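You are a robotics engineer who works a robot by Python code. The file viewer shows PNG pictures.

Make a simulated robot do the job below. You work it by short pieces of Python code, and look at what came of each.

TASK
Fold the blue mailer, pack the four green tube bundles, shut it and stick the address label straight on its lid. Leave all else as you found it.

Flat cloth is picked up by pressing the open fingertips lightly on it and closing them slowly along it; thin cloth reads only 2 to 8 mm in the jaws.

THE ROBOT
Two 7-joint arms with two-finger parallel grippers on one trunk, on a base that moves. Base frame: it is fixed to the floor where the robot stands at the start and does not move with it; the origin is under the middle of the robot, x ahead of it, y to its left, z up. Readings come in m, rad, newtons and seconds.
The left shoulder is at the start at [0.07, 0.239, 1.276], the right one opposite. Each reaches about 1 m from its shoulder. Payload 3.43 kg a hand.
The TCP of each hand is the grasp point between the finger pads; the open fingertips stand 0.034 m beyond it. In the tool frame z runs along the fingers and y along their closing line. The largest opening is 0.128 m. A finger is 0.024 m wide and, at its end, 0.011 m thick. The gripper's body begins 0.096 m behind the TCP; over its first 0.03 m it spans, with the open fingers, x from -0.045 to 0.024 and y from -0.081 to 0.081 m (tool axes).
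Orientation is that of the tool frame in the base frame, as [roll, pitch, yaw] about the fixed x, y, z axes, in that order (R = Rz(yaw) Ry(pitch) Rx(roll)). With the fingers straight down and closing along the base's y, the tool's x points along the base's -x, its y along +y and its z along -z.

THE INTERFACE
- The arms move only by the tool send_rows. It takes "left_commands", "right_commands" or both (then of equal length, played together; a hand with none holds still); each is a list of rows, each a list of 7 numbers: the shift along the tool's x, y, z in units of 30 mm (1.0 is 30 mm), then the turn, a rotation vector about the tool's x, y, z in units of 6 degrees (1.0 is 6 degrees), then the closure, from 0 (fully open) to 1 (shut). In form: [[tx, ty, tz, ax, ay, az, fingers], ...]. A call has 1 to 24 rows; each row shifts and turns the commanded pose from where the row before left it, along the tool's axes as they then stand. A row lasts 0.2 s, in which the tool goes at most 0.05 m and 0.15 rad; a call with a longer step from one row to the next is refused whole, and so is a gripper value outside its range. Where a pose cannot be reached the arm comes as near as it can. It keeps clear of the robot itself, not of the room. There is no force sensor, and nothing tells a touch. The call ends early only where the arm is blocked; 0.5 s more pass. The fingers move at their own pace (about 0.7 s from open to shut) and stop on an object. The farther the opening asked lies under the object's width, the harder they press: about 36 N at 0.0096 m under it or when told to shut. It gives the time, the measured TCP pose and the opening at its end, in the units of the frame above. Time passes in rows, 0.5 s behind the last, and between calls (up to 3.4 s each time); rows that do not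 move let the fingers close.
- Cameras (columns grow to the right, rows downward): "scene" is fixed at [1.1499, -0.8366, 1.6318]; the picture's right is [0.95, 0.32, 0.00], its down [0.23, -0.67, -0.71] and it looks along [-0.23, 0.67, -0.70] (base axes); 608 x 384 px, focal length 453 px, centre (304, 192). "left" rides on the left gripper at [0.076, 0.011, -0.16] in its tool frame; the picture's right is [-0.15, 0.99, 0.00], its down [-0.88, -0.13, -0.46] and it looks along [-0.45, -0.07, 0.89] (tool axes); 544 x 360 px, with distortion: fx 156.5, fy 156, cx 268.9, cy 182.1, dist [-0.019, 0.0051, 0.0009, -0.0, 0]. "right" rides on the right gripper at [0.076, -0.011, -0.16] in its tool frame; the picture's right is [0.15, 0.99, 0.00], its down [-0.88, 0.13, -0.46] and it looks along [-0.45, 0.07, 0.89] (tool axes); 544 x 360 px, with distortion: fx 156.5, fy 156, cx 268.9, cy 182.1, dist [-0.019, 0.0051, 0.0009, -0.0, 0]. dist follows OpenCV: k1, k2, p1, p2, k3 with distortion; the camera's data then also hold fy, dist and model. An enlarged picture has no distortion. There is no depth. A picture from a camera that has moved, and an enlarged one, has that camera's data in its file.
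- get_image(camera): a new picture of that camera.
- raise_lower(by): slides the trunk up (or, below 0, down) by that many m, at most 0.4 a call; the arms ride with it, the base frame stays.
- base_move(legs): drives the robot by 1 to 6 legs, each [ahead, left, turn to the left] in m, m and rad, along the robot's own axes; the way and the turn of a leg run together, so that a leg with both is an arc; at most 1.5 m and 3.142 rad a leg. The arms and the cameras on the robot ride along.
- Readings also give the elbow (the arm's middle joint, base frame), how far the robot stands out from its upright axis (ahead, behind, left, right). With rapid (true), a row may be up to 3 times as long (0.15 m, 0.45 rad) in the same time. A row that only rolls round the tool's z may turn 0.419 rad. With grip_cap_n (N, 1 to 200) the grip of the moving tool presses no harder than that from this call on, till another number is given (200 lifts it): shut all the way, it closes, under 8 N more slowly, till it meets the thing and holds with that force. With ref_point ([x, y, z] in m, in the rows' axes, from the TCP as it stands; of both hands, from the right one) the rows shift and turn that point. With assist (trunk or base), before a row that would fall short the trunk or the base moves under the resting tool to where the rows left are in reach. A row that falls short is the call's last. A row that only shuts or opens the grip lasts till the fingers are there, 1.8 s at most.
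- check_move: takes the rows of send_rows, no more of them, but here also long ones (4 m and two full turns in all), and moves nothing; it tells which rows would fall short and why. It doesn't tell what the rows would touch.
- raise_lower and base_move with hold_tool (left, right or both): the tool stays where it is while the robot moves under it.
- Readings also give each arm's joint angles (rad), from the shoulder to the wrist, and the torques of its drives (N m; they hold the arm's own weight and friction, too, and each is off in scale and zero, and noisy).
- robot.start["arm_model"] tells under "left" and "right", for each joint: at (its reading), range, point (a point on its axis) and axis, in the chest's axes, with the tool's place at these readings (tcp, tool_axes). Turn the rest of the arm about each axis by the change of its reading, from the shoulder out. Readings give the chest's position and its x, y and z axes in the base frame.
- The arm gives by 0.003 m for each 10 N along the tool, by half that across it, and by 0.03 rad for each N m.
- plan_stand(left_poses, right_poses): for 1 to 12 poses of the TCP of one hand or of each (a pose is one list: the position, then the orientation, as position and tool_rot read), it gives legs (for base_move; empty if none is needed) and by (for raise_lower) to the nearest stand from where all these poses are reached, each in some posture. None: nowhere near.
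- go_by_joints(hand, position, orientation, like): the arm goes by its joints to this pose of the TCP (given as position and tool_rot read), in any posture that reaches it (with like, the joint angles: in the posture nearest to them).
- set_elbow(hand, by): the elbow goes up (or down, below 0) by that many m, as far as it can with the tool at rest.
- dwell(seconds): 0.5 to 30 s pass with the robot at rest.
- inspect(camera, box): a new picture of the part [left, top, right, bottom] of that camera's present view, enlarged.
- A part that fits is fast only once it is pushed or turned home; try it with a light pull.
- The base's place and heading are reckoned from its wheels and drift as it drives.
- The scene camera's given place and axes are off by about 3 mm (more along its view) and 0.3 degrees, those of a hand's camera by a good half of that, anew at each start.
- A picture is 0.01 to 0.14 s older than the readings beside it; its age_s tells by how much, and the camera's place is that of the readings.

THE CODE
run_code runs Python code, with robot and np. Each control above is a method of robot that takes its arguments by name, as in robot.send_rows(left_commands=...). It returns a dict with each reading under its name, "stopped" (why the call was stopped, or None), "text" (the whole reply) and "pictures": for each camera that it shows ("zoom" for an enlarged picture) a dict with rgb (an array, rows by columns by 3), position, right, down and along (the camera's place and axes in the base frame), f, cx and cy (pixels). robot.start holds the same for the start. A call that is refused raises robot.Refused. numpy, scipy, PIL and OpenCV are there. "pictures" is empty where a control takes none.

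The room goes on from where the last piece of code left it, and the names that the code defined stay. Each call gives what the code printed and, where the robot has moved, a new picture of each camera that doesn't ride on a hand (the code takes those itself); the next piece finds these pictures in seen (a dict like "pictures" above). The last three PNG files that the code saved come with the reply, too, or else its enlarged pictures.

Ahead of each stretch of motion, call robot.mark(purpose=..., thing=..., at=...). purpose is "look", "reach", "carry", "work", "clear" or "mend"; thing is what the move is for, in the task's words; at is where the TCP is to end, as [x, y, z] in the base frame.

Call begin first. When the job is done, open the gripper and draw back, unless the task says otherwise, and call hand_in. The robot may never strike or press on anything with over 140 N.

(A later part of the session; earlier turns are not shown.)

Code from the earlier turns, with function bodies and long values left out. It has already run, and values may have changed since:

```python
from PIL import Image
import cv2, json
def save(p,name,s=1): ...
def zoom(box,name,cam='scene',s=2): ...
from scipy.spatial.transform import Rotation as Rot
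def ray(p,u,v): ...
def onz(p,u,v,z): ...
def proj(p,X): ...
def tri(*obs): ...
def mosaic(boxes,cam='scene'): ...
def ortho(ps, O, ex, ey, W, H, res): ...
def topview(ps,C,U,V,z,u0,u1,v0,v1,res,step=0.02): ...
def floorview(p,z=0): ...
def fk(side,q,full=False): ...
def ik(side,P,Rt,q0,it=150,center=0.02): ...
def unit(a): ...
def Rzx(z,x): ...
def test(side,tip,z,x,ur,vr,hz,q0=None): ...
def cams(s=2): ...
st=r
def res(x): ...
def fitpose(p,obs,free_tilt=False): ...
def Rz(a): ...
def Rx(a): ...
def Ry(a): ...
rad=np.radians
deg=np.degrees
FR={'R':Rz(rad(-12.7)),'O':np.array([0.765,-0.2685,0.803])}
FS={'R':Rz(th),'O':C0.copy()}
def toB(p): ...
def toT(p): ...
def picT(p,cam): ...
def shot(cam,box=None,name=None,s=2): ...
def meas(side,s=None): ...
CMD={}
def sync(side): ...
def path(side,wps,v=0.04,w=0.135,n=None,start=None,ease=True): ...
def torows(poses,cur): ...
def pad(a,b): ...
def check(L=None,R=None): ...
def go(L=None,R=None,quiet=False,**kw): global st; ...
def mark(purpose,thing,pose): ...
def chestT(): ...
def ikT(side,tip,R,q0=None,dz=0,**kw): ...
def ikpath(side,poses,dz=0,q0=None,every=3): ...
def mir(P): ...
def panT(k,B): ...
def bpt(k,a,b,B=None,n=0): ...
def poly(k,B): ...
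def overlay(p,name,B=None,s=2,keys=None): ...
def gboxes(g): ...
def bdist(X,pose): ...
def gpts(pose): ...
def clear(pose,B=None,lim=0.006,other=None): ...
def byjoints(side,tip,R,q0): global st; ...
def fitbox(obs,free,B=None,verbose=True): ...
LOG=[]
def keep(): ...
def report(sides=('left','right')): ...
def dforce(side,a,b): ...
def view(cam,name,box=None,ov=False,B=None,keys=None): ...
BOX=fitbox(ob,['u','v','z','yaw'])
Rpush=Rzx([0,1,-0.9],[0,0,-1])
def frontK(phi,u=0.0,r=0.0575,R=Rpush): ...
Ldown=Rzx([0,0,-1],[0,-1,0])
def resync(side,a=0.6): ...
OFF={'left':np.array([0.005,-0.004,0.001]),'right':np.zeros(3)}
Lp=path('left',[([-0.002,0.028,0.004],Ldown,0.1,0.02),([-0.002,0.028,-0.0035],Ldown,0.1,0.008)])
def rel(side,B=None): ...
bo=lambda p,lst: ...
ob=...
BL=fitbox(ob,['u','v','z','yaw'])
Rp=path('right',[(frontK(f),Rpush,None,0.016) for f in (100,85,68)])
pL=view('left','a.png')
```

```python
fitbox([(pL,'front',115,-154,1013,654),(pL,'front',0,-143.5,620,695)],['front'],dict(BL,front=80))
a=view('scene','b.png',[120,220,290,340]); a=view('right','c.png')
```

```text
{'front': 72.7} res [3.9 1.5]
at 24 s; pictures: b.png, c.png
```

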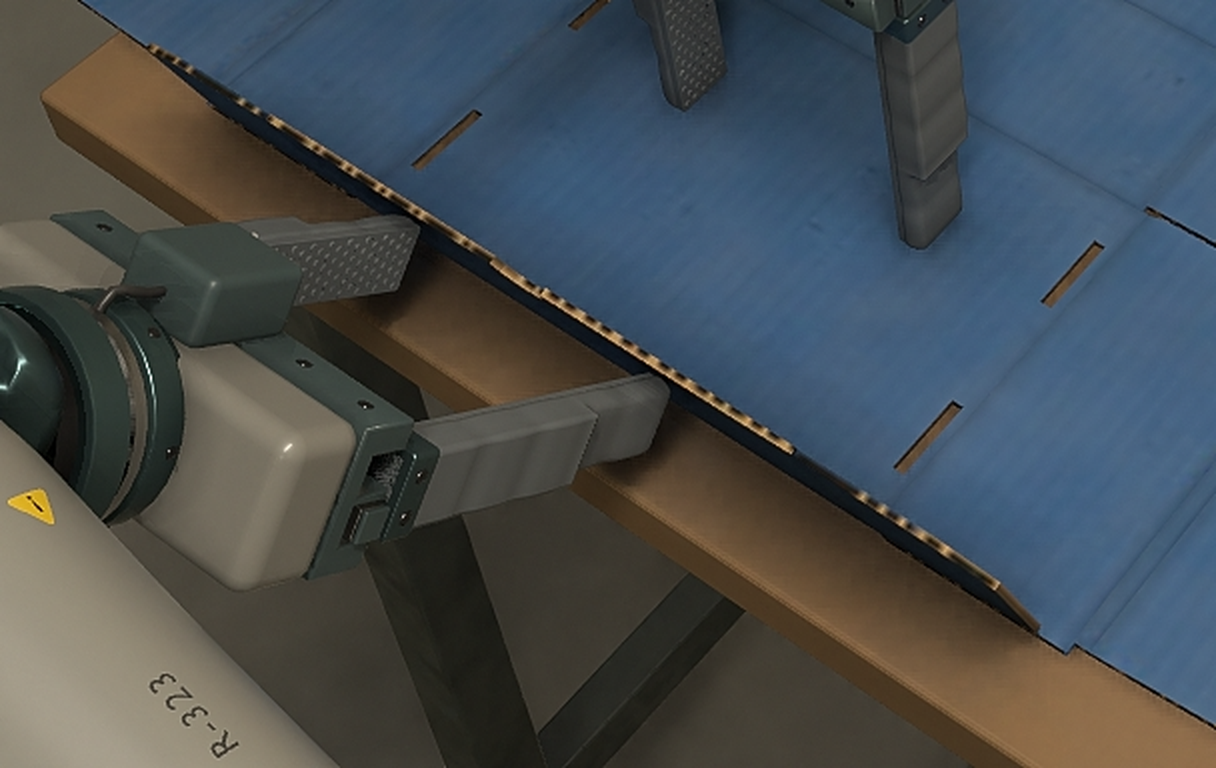

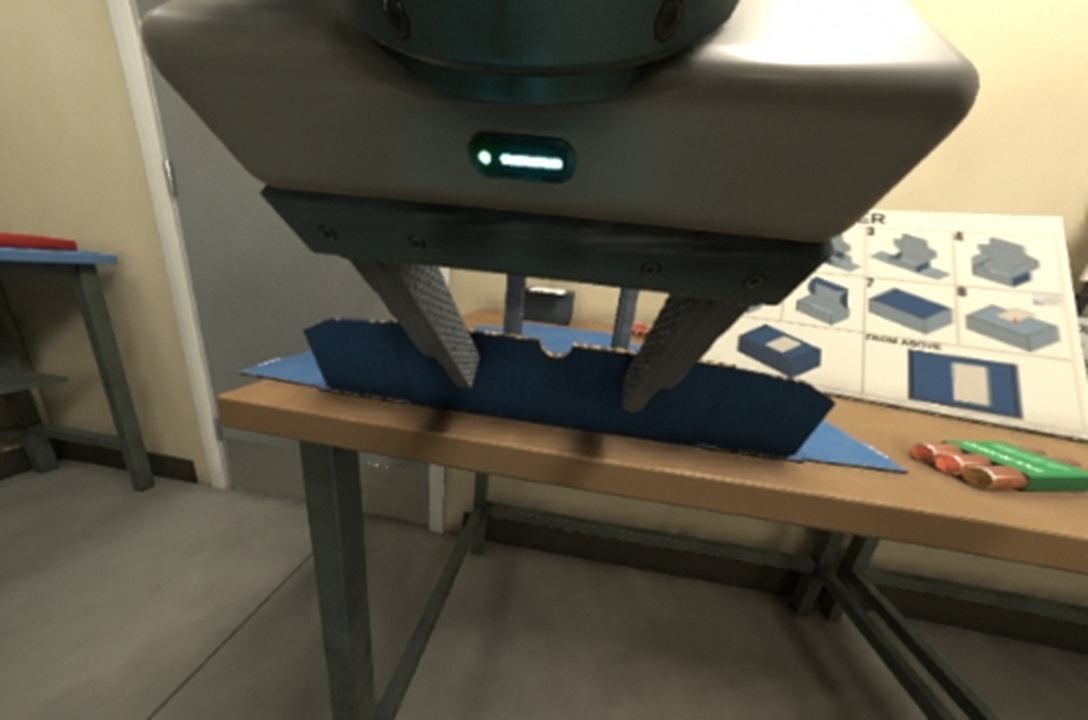

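```python
def frontK2(phi):
    k=frontK(phi)
    return k
Rp=path('right',[(frontK(f),Rpush,None,0.016) for f in (85,102,119,135)])
print(clear(Rp[-1],dict(BOX,front=135),other=CMD['left']))
Rp2=path('right',[(frontK(f),Rpush,None,0.02) for f in (118,100)]+[(frontK(85)+[0,-0.012,0.012],Rpush,None,0.02)],start=Rp[-1])
mark('work','blue mailer front wall',Rp[-1])
go(R=Rp+[Rp[-1]]+Rp2)
pL=view('left','a.png')
```

```text
[('front', 'f+tip', 0.7)]
left tip [-2.4 29.5  0.6] dev [-0.4  1.5  4.1] rot [ 0.11  0.03 -0.09] w 0.1002 q [ 1.45 -0.23 -2.04  1.01  1.71 -1.13  1.23] el [-0.28 -0.11  0.41]
right tip [  -6.7 -101.8   60. ] dev [-0.9 -1.3 -0.2] rot [ 0.   -0.14  0.22] w 0.1001 q [ 0.46  0.69 -1.25  2.49 -0.17 -1.73  1.3 ] el [ 0.32 -0.35  0.17]
t 27.0 chest z 1.2761 None {"right joints allow a turn about the tool's z of": [2.967, -5.411]}
at 27 s; pictures: scene, a.png
```

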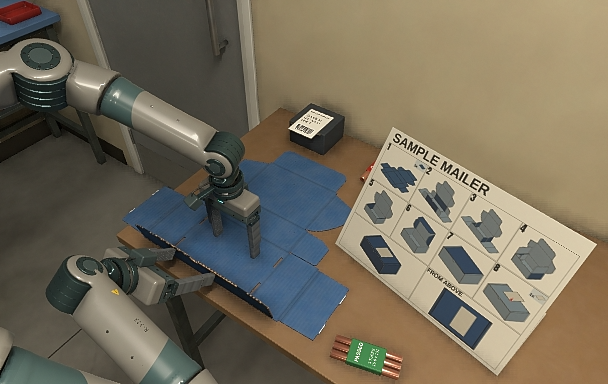

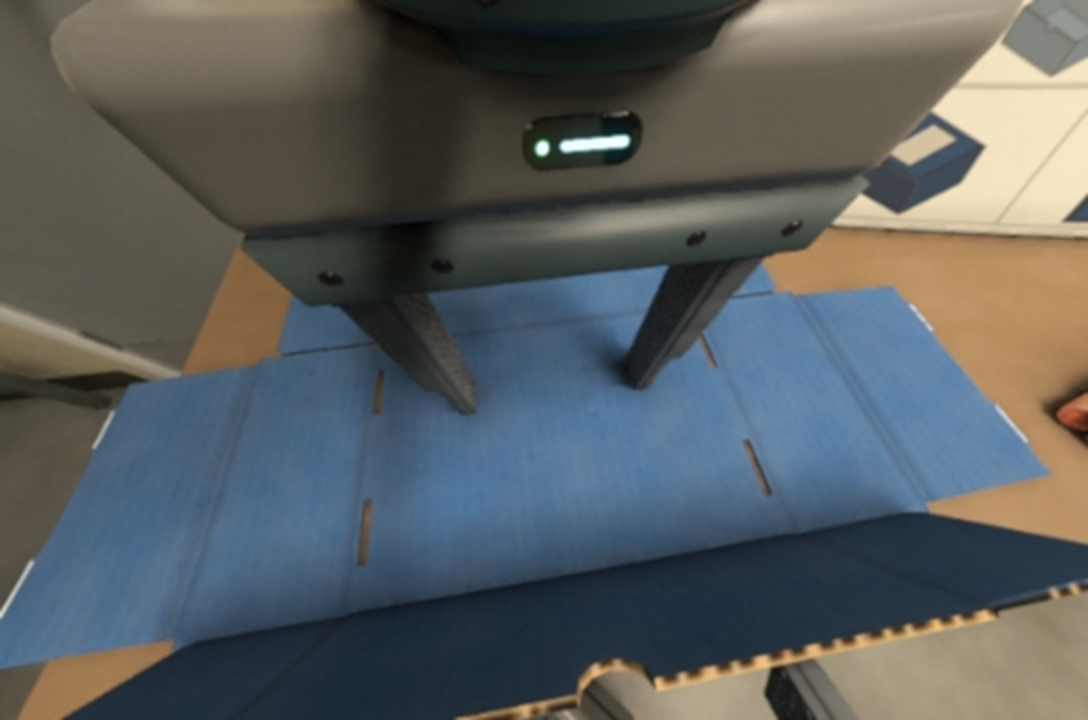

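```python
ob=bo(pL,[((111.3,24.5),(716,367)),((111.3,-25),(746,440)),((111.3,-56),(770,495)),((278,-71),(1050,473)),((278,69.5),(891,287)),((-112,24.5),(377,415)),((-112,55),(381,370)),((-112,-25),(368,500)),((-112,-56),(361,565)),((-278.5,70),(131,383))])
BL=fitbox(ob,['u','v','z','yaw'])
fitbox([(pL,'front',115,-154,993,611),(pL,'front',0,-143.5,612,662),(pL,'front',10,-154,656,679)],['front'],dict(BL,front=80))
a=view('left','b.png',[100,0,400,120])
```

```text
{'u': 0.6, 'v': 2.0, 'z': 2.7, 'yaw': 0.0} res [0.6 0.2 0.7 0.6 0.7 0.2 0.6 0.3 0.7 0.9]
{'front': 78.4} res [3.3 0.3 0.4]
at 27 s; pictures: b.png
```

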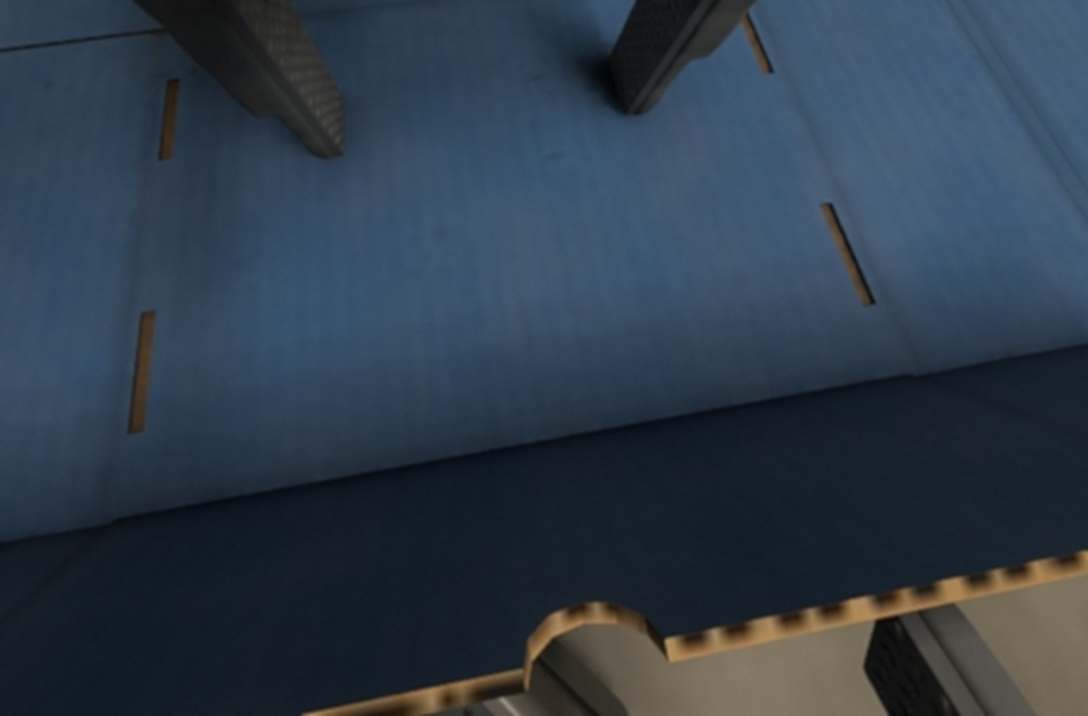

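```python
a=view('scene','a.png',[150,245,240,305]); b=view('right','b.png',[210,140,330,220])
t,R=meas('right'); K=t-0.012*R[:,0]; h=bpt('base',0,-76.5); print(K-h, deg(np.arctan2((K-h)[2],-(K-h)[1])))
print(dforce('right',LOG[-2],LOG[-1]))
```

```text
[-0.001  -0.0203  0.0689] 73.60365505864308
(array([-0.6369, -1.9874,  1.4734]), array([-0.02, -0.59, -0.53,  0.91,  0.08, -0.09,  0.  ]))
at 27 s; pictures: a.png, b.png
```

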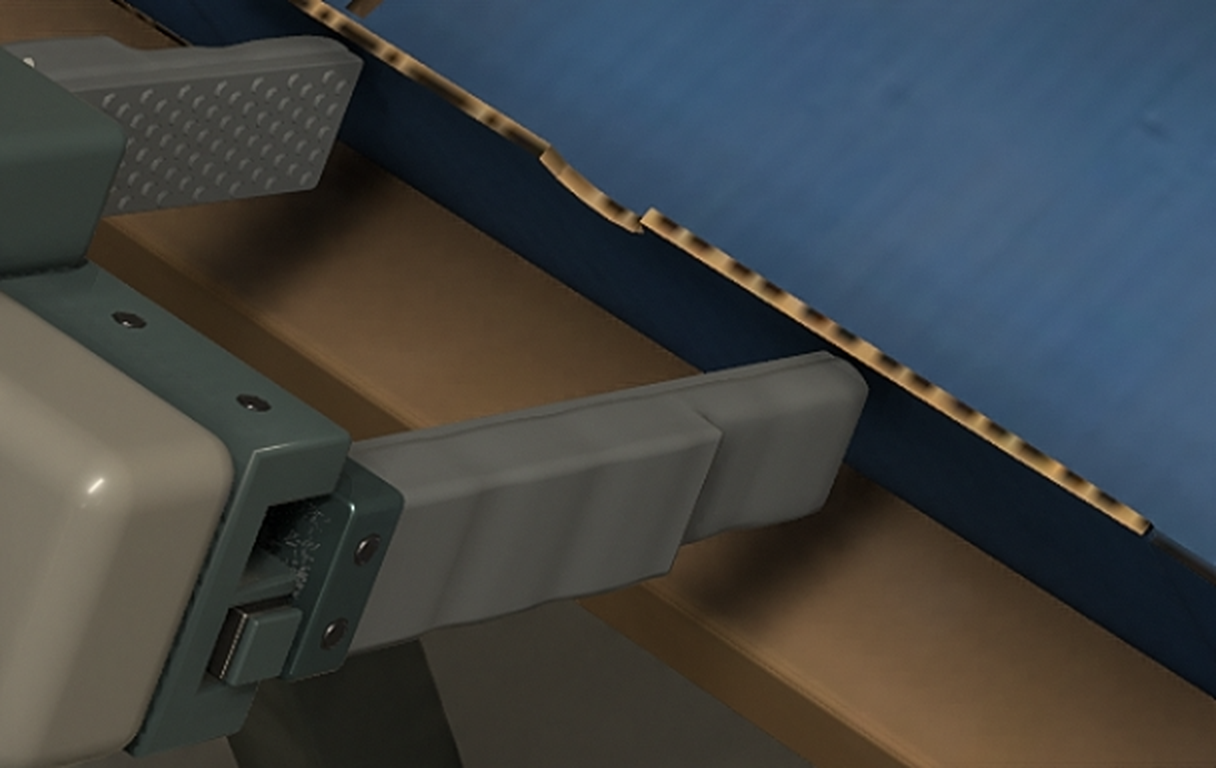

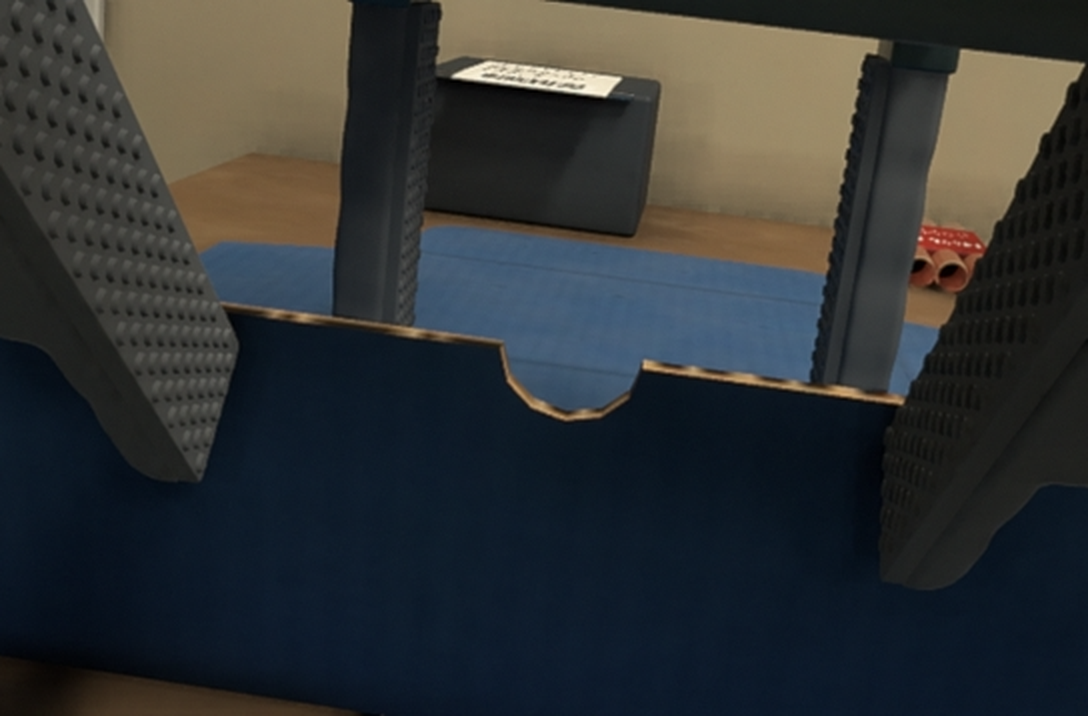

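```python
Rp=path('right',[(frontK(50)+[0,-0.012,0.0],Rpush,None,0.02)])
mark('clear','blue mailer front wall',Rp[-1])
go(R=Rp)
pL=view('left','a.png'); pS=view('scene','b.png',[120,220,290,340])
```

```text
left tip [-2.4 29.5  0.6] dev [-0.4  1.5  4.1] rot [ 0.11  0.03 -0.09] w 0.1002 q [ 1.45 -0.23 -2.05  1.01  1.71 -1.13  1.23] el [-0.28 -0.11  0.41]
right tip [  -5.2 -132.    34. ] dev [0.5 0.  0.1] rot [ 0.   -0.14  0.22] w 0.1001 q [ 0.38  0.7  -1.32  2.48 -0.29 -1.7   1.33] el [ 0.32 -0.37  0.15]
t 28.4 chest z 1.2762 None {"right joints allow a turn about the tool's z of": [2.967, -5.411]}
at 28 s; pictures: scene, a.png, b.png
```

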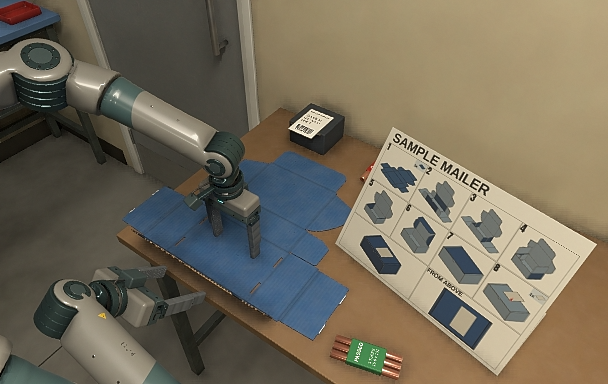

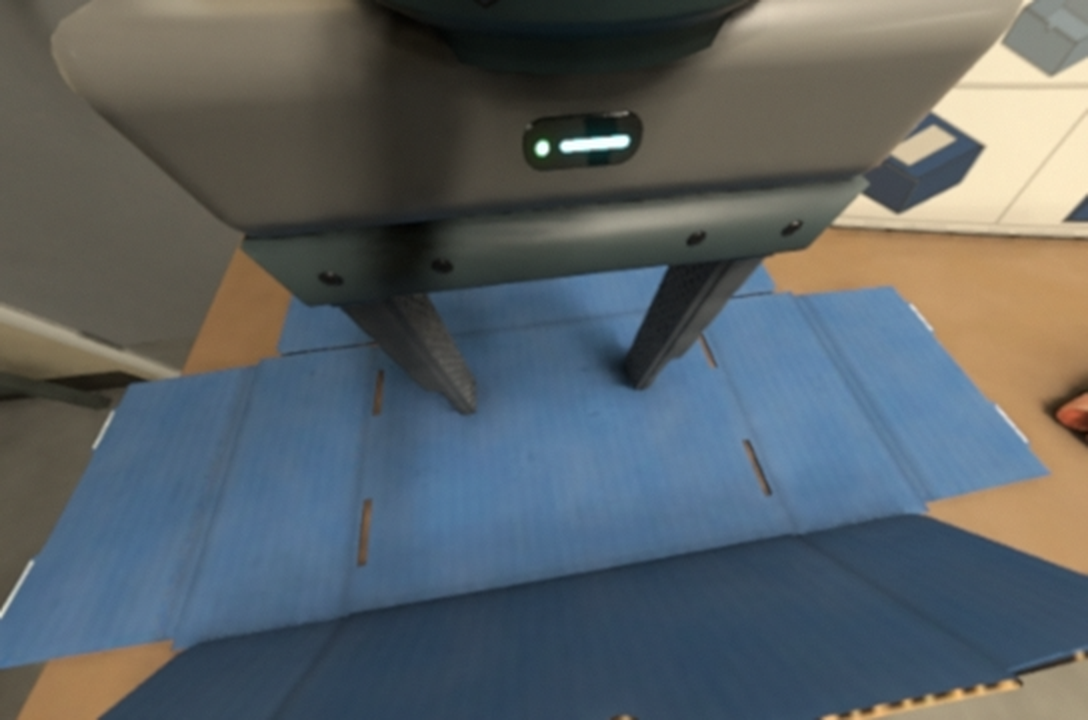

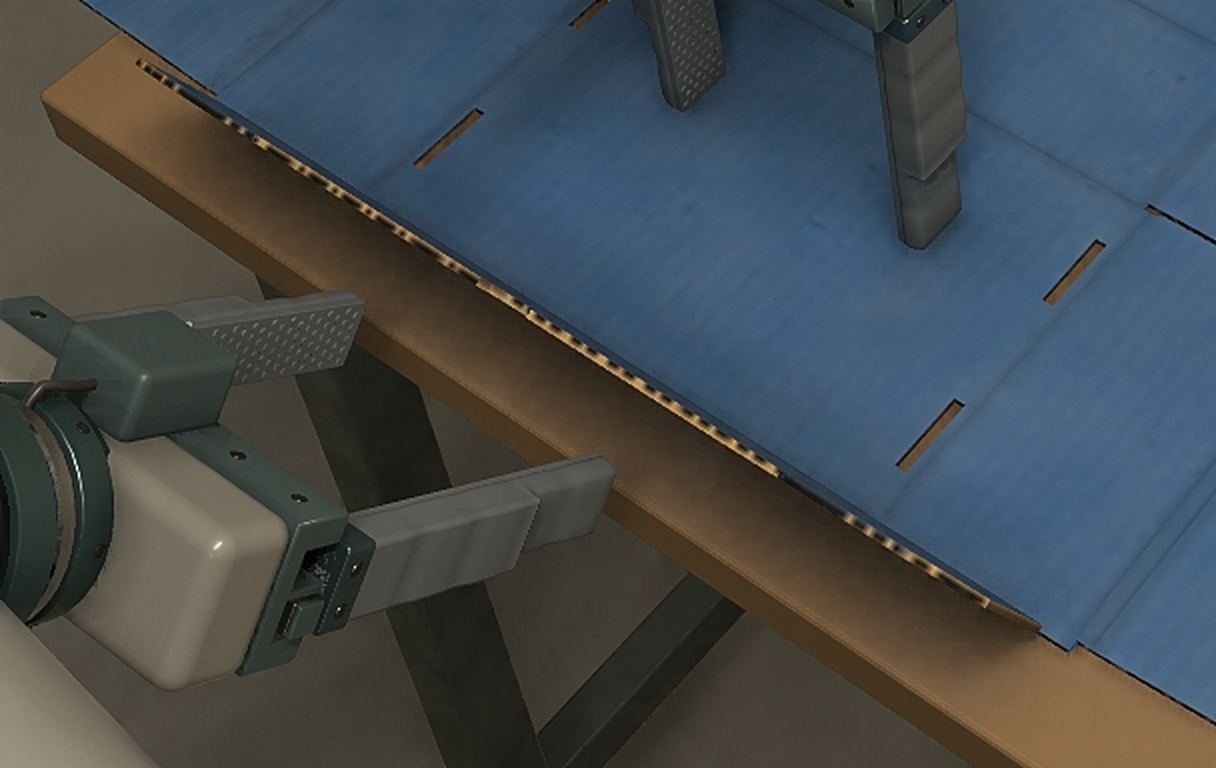

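```python
fitbox([(pL,'front',115,-154,1018,681),(pL,'front',0,-143.5,622,716)],['front'],dict(BL,front=70))
ob=bo(pS,[((111.3,24.5),(1047,301)),((111.3,55),(1102,242)),((111.3,-25),(961,402)),((111.3,-56),(900,469)),((-112,-25),(480,111)),((-112,-56),(417,167)),((196.5,-78),(1069,652)),((114.5,77),(1148,208))])
BS=fitbox(ob,['u','v','yaw'])
fitbox([(pS,'front',115,-154,779,472),(pS,'front',10,-154,528,312)],['front'],dict(BS,front=70));
```

```text
{'front': 65.3} res [3.7 1.4]
{'u': -3.5, 'v': 1.5, 'yaw': 0.2} res [1.3 0.7 0.6 0.7 0.3 0.6 0.1 1.5]
{'front': 64.9} res [0.1 2.1]
at 28 s; pictures: none, as the robot has not moved
```

```python
def fingerpts(side):
    t,R=meas(side); h=st[side+'_grip_width']/2; out=[]
    for sg in(1,-1):
        Q=[(-.012,h,-.034),(-.012,h,0),(.012,h,0),(.012,h,-.034),(.012,h,0),(.012,h+.011,0),(-.012,h+.011,0),(-.012,h,0)]
        out.append(t+np.array([(a,sg*b,c) for a,b,c in Q])@R.T)
    return out
def drawf(p,name,sides=('left','right'),off=None):
    im=np.array(Image.fromarray(p['rgb'].astype(np.uint8)).resize((p['rgb'].shape[1]*2,p['rgb'].shape[0]*2),Image.LANCZOS))
    for s in sides:
        for Q in fingerpts(s):
            uv=proj(p,Q+(0 if off is None else off[s]))*2; cv2.polylines(im,[np.int32((uv-.5)*16)],False,(255,0,255),1,cv2.LINE_AA,4)
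    Image.fromarray(im).save(name)
drawf(pS,'a.png')
pz=view('right','b.png',[215,140,335,220]); drawf(pz,'b.png')
pz=view('left','c.png',[210,135,330,215]); drawf(pz,'c.png')
```

```text
at 28 s; pictures: a.png, b.png, c.png
```

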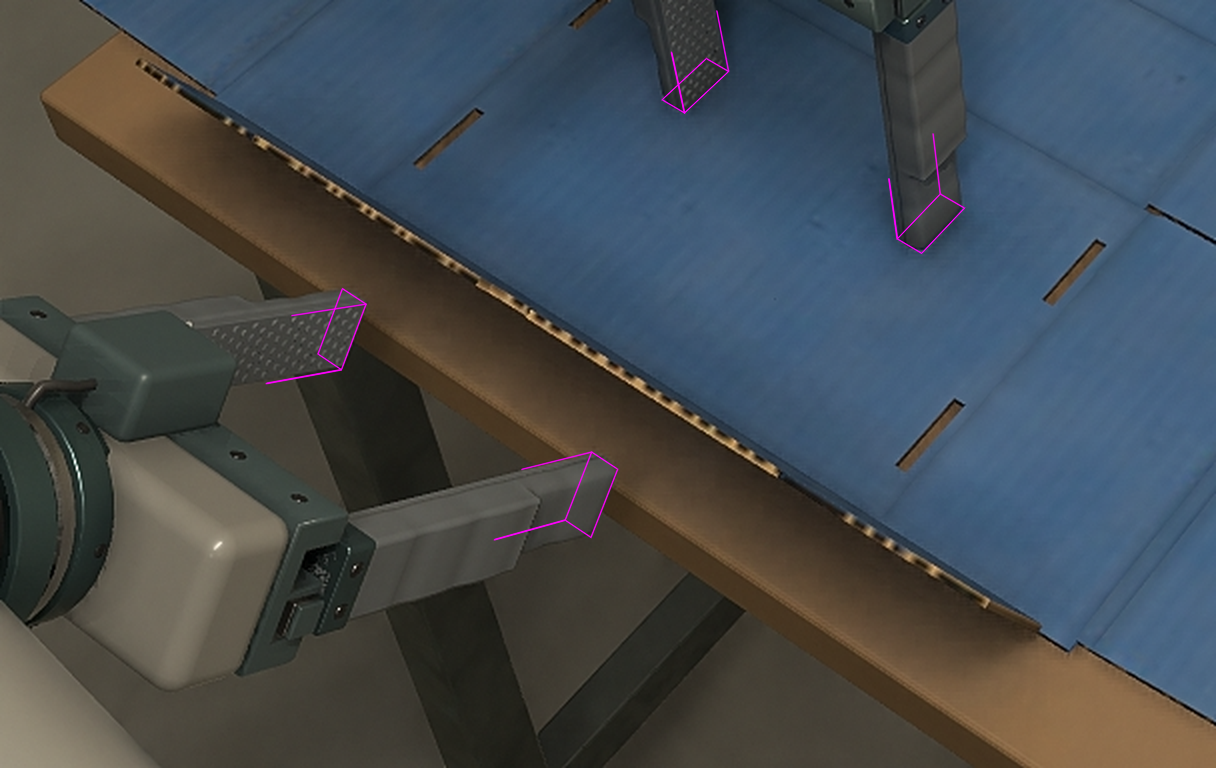

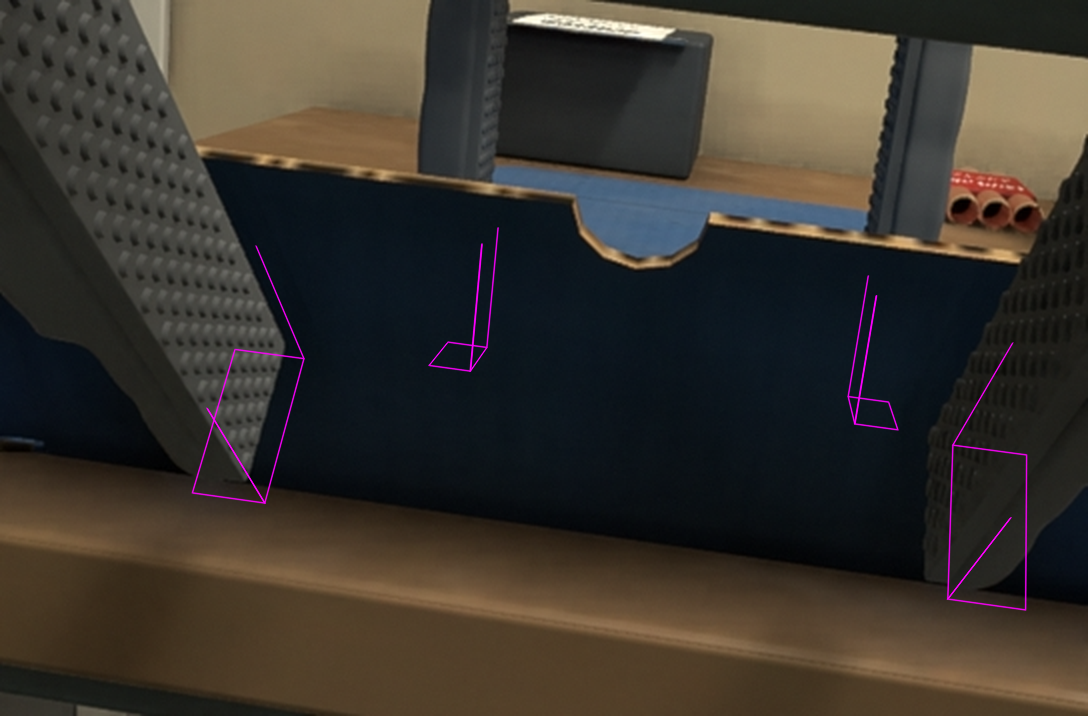

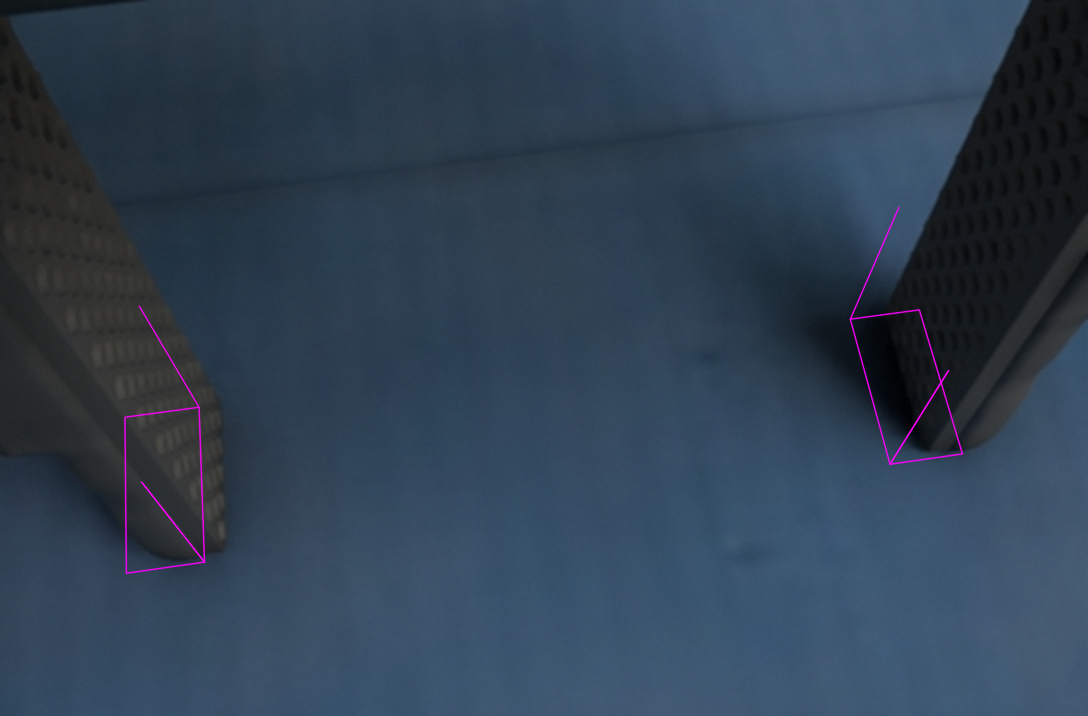

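```python
CC={'right':(0.0029,0.0021,0.0),'left':(-0.0045,0.0017,0.0022)}
def picT(p,cam):
    F=FS if cam=='scene' else FR; q=dict(p)
    q['position']=F['R'].T@(np.array(p['position'])-F['O'])
    for k in('right','down','along'): q[k]=F['R'].T@np.array(p[k])
    if cam in CC: a,b,c=CC[cam]; q['position']=q['position']-a*q['right']-b*q['down']+c*q['along']
    return q
BOX.update(c=np.array([-0.0035,0.0015,0]),yaw=0.1,front=65)
def frontP(phi,r=0.05):
    h=bpt('base',0,-76.5); d=np.array([0,-np.cos(rad(phi)),np.sin(rad(phi))]); n=np.array([0,-np.sin(rad(phi)),-np.cos(rad(phi))])
    return h+r*d+n*(0.003+0.012*abs(Rpush[:,0]@n))
Rp=path('right',[(frontP(f),Rpush,None,0.02) for f in (65,90,115,135)]+[(frontP(f),Rpush,None,0.008) for f in (150,163)])
print([clear(Rp[-1],dict(BOX,front=163),other=CMD['left'])])
mark('work','blue mailer front wall',Rp[-1])
go(R=Rp); print(dforce('right',LOG[-2],LOG[-1]))
pL=view('left','a.png',ov=True,B=dict(BOX,front=163))
```

```text
[[('front', 'f+tip', 3.4)]]
left tip [-1.7 27.2 -0.3] dev [ 0.3 -0.8  3.2] rot [ 0.17 -0.03 -0.15] w 0.1 q [ 1.45 -0.24 -2.05  1.    1.71 -1.13  1.23] el [-0.28 -0.11  0.41]
right tip [ -4.1 -34.1  30.1] dev [-0.7 -4.2  6.7] rot [ 0.46 -0.02  0.4 ] w 0.0998 q [ 0.52  0.7  -1.22  2.28 -0.09 -1.53  1.3 ] el [ 0.32 -0.32  0.18]
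t 30.8 chest z 1.2763 None {"right joints allow a turn about the tool's z of": [2.967, -5.411]}
(array([ -2.3347,  15.5652, -13.5826]), array([ 1.47,  0.02, -0.44, -6.23,  1.44, -0.17,  0.03]))
at 31 s; pictures: scene, a.png
```

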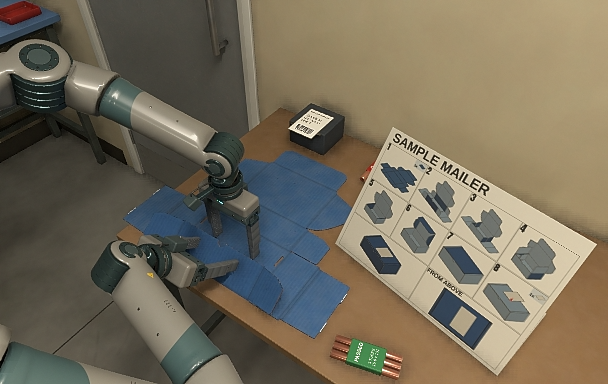

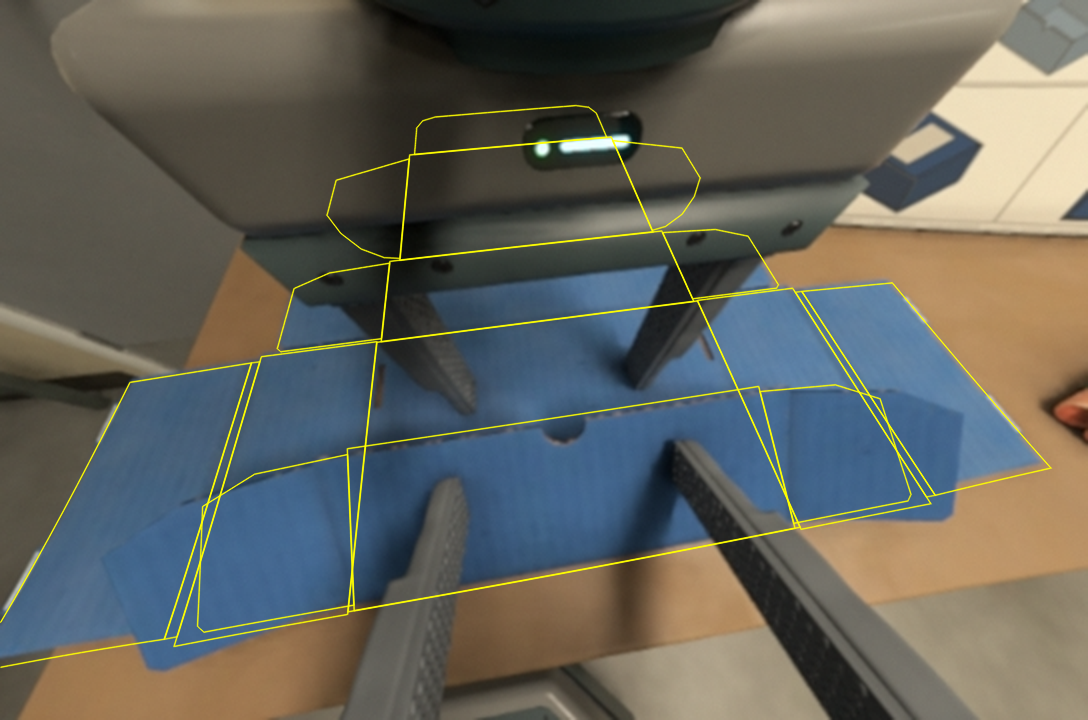

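```python
pL=view('left','a.png'); pS=view('scene','b.png',[130,200,310,330]); pR=view('right','c.png')
```

```text
at 32 s; pictures: a.png, b.png, c.png
```

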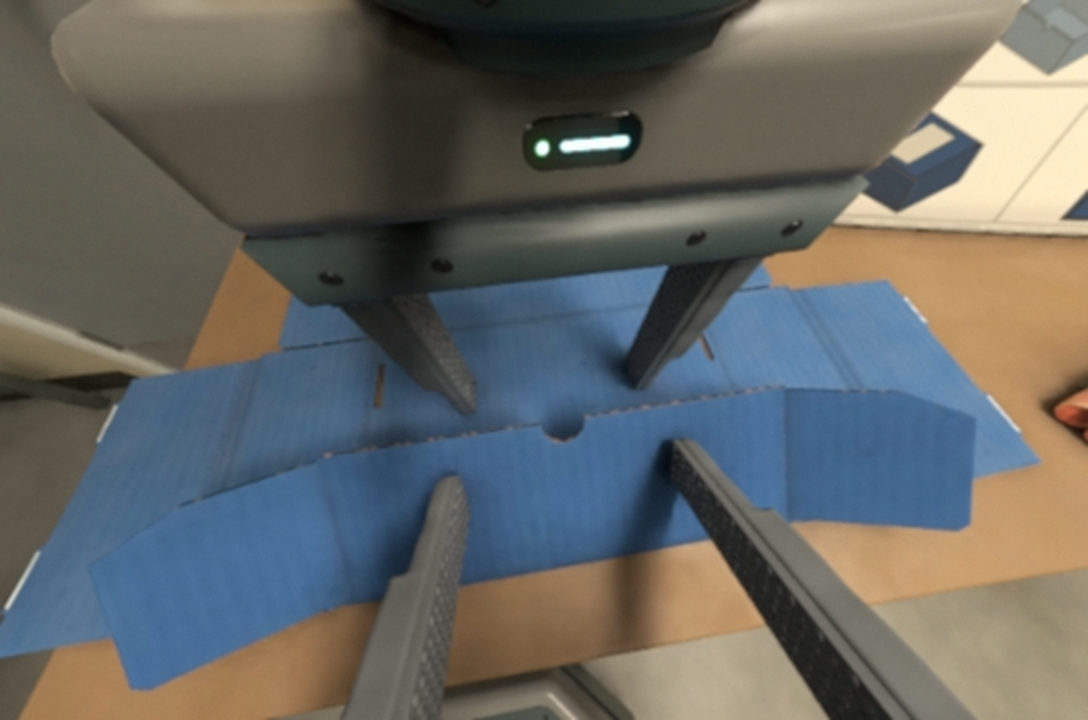

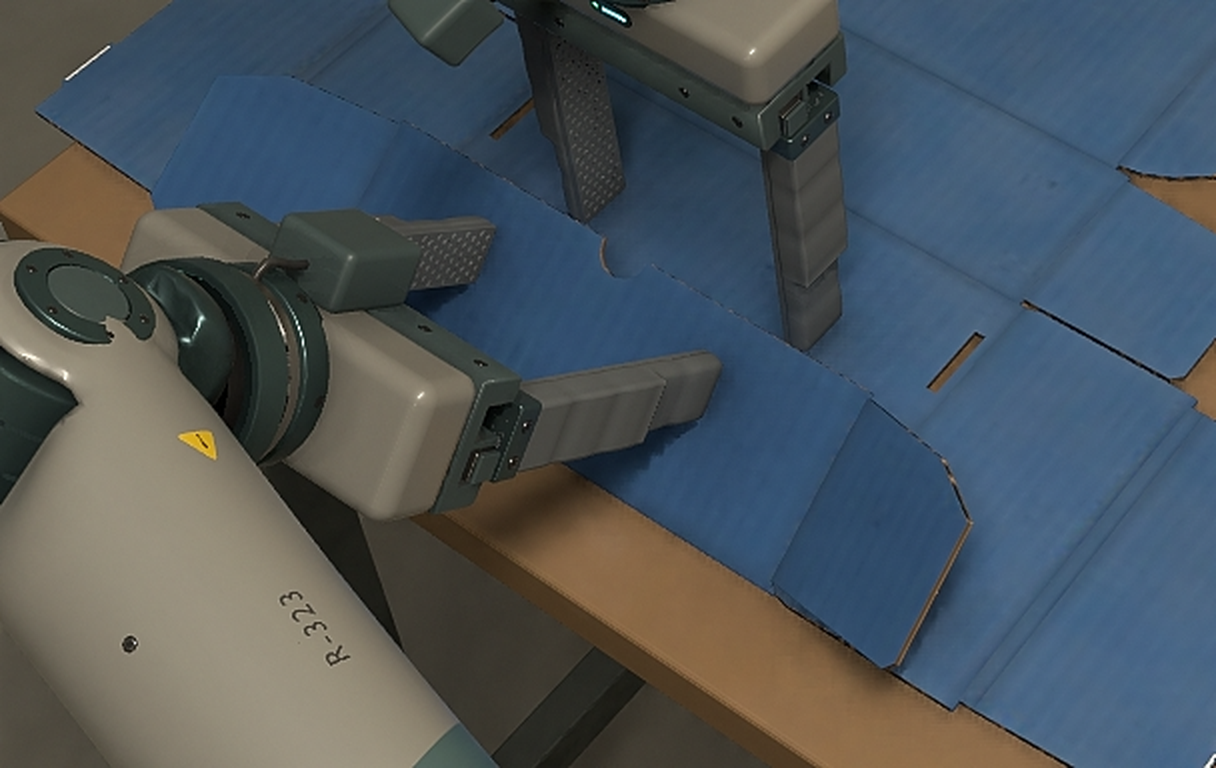

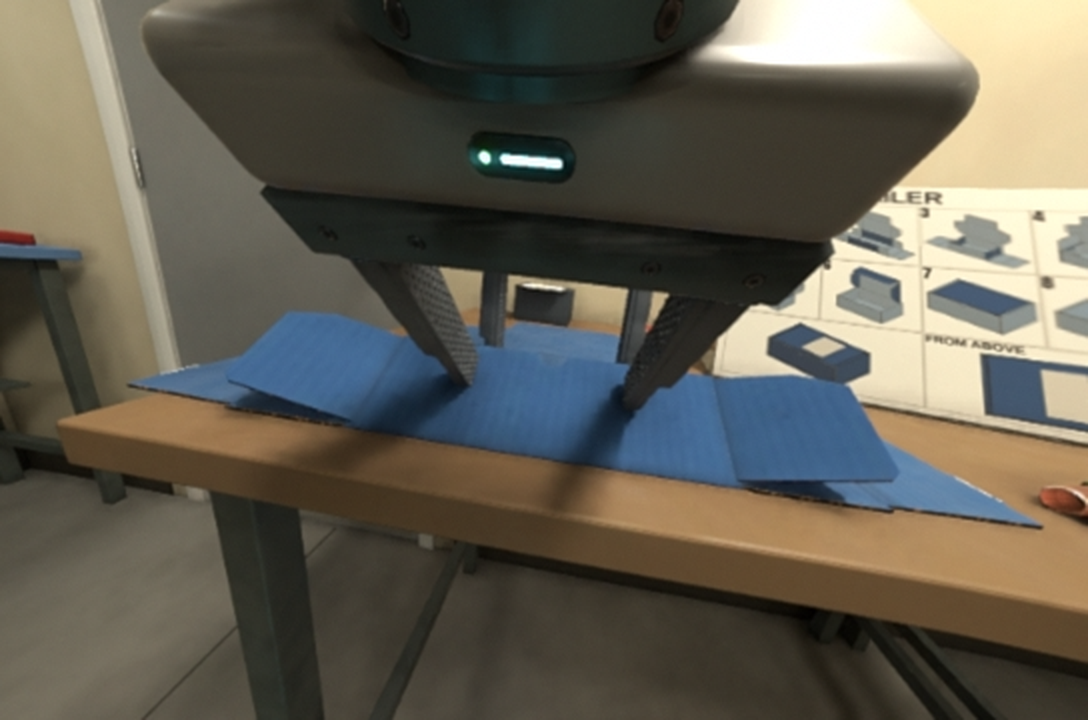

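```python
ob=bo(pS,[((111.3,24.5),(930,388)),((111.3,55),(981,335)),((114.5,77),(1024,303)),((196.5,-78),(955,710)),((196.5,77),(1196,402)),((-112,24.5),(492,137)),((-278.5,-71),(35,112))])
BOX=fitbox(ob,['u','v','yaw'])
fitbox([(pS,'front',115,-154,873,396),(pS,'front',-115,-154,404,120),(pS,'efR',187,-136,970,520)],['front','efR'],dict(BOX,front=150));
Rp=path('right',[(frontP(f),Rpush,None,0.02) for f in (140,115,90,70)]+[(frontP(60)+[0,-0.018,0.005],Rpush,None,0.02)])
mark('clear','blue mailer front wall',Rp[-1])
go(R=Rp)
pL=view('left','a.png'); pS=view('scene','b.png',[120,220,290,340])
```

```text
{'u': -3.6, 'v': 5.0, 'yaw': 0.4} res [1.6 0.4 1.8 1.2 2.3 0.6 0.9]
{'front': 146.6, 'efR': -24.3} res [1.7 0.4 0.4]
left tip [-1.5 27.5 -0.4] dev [ 0.5 -0.5  3.1] rot [ 0.06 -0.09 -0.09] w 0.1 q [ 1.45 -0.23 -2.04  1.01  1.72 -1.13  1.23] el [-0.28 -0.11  0.41]
right tip [  -1.6 -126.7   40.4] dev [ 1.5  0.2 -0.7] rot [-0.06 -0.14  0.16] w 0.0999 q [ 0.41  0.71 -1.31  2.5  -0.26 -1.72  1.33] el [ 0.33 -0.36  0.16]
t 33.8 chest z 1.2742 None {"right joints allow a turn about the tool's z of": [2.967, -5.411]}
at 34 s; pictures: scene, a.png, b.png
```

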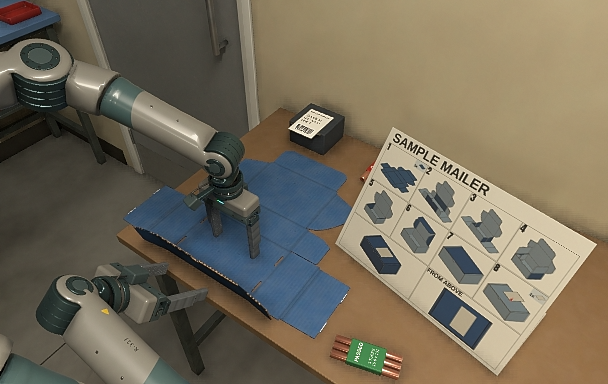

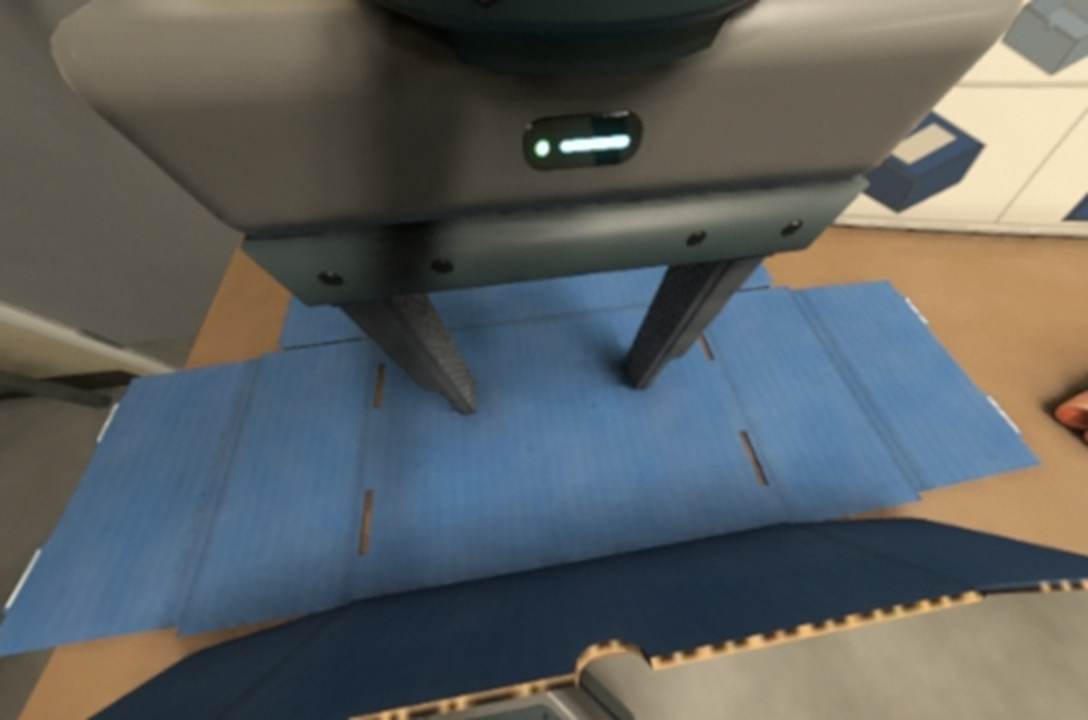

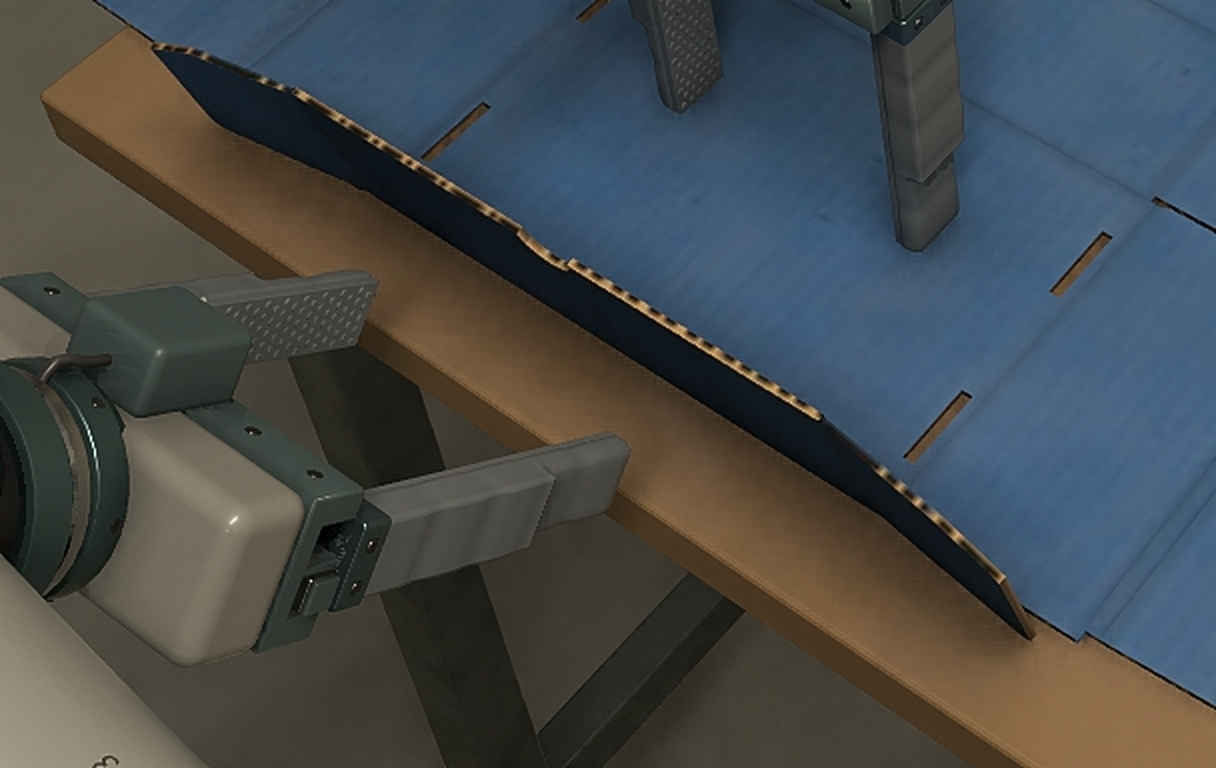

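```python
B2=fitbox([(pS,'front',115,-154,823,415),(pS,'front',10,-154,571,262),(pS,'front',-115,-154,296,89),(pS,'efR',187,-136,1005,578),(pS,'efL',-187,-136,153,46)],['front','efR','efL'],dict(BOX,front=80))
fitbox([(pL,'front',115,-154,979,592),(pL,'front',0,-143.5,608,643),(pL,'front',10,-154,652,659)],['front'],dict(BOX,front=80))
BOX=B2
```

```text
{'front': 77.7, 'efR': -6.7, 'efL': -7.5} res [0.8 3.4 2.3 0.7 1.6]
{'front': 78.1} res [6.7 3.3 3. ]
at 34 s; pictures: none, as the robot has not moved
```

```python
resync('right',0.5)
ph=rad(BOX['front']); dW=np.array([0,-np.cos(ph),np.sin(ph)])
Lpin=Rzx(-dW,[-1,0,0])@Rz(-rad(BOX['yaw']))
gp=bpt('front',-42,-76.5-36,n=-1)
Rh2=Rzx([0,1,-1.1],[0,0,-1])
Rp=path('right',[([0.05,-0.135,0.08],None,0.09),([0.11,-0.11,0.125],Rh2,0.08)])
Lp=path('left',[(CMD['left'][0]+[-0.003,-0.003,0.04],None,0.1),([-0.035,-0.04,0.105],Rzx([0,0.1,-1],[-0.8,-0.6,0]),0.06),(gp+0.062*dW,Lpin,0.04),(gp,Lpin,0.035,0.025)])
Lq,Rq=pad(Lp,Rp)
for i,(a,b) in enumerate(zip(Lq,Rq)): print(i,np.round(a[0]*1000),clear(a,other=b),clear(b))
check(L=Lp,R=Rp)
```

```text
0 [-3. 27. 18.] [] []
1 [-6. 23. 44.] [] []
2 [-10.  17.  60.] [] []
3 [-15.   9.  73.] [] []
4 [-20.  -0.  85.] [] []
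5 [-24. -10.  94.] [] []
6 [-29. -21. 100.] [] []
7 [-32. -31. 104.] [] []
8 [-35. -41. 105.] [] []
9 [-38. -54. 105.] [] []
10 [-41. -68. 103.] [('hand', 'body', 23.9)] []
11 [-43. -81. 101.] [('hand', 'body', 22.2)] []
12 [-45. -90.  99.] [] []
13 [-45. -94.  95.] [('hand', 'wrist', 27.5)] []
14 [-45. -91.  79.] [('hand', 'wrist', 24.3)] []
15 [-45. -85.  50.] [('hand', 'wrist', 23.8)] []
16 [-45. -80.  35.] [('hand', 'wrist', 23.8)] []
right hand would fall short: row 1, 2, 3, 4, 5 (row 1: joint 4 at its end (1 is at the shoulder); short by 0.01 m and 0.0 rad; the last pose is in reach with the trunk moved by 0.1 m; with assist the robot looks for a place from which the rows are in reach)
at 34 s; pictures: scene
```

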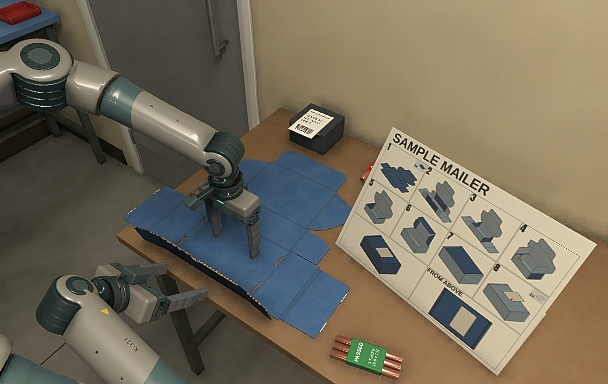

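```python
Rw=Rzx([-0.25,1,-1.5],[0,-1,-1])
Rp=path('right',[([0.04,-0.124,0.052],Rzx([-0.15,1,-1.15],[0,-1,-1]),0.09),([0.10,-0.115,0.092],Rw,0.085),([0.135,-0.06,0.115],Rw,0.08)])
Lq,Rq=pad(Lp,Rp)
for i,(a,b) in enumerate(zip(Lq,Rq)): print(i,np.round(b[0]*1000),clear(a,other=b),clear(b))
ikpath('right',Rp,every=1)
check(L=Lp,R=Rp)
```

```text
0 [  15. -126.   44.] [] []
1 [  48. -123.   56.] [] []
2 [  81. -120.   78.] [] []
3 [ 107. -111.   96.] [] []
4 [127. -81. 110.] [] []
5 [135. -60. 115.] [] []
6 [135. -60. 115.] [] []
7 [135. -60. 115.] [] []
8 [135. -60. 115.] [] []
9 [135. -60. 115.] [] []
10 [135. -60. 115.] [] []
11 [135. -60. 115.] [] []
12 [135. -60. 115.] [] []
13 [135. -60. 115.] [] []
14 [135. -60. 115.] [] []
15 [135. -60. 115.] [] []
16 [135. -60. 115.] [] []
0 [ 0.41  0.8  -1.25  2.51 -0.13 -1.63  1.33] 0.0036 0.0 [ 0.36 -0.37  0.18]
1 [ 0.46  0.96 -1.16  2.51  0.12 -1.47  1.33] 0.0239 0.0 [ 0.4  -0.38  0.23]
2 [ 0.53  1.09 -1.1   2.51  0.34 -1.38  1.31] 0.0347 0.0 [ 0.44 -0.38  0.28]
3 [ 0.59  1.18 -1.06  2.51  0.52 -1.3   1.25] 0.019 0.0 [ 0.46 -0.39  0.32]
4 [ 0.65  1.22 -1.03  2.46  0.63 -1.23  1.18] 0.0 0.05 [ 0.46 -0.39  0.34]
5 [ 0.69  1.21 -1.02  2.41  0.69 -1.21  1.14] 0.0 0.1 [ 0.46 -0.38  0.35]
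right hand would fall short: row 1, 2, 3, 4 (row 1: joint 4 at its end (1 is at the shoulder); short by 0.004 m and 0.017 rad; another posture of the arm reaches the last pose; with assist the robot looks for a place from which the rows are in reach)
at 34 s; pictures: scene
```

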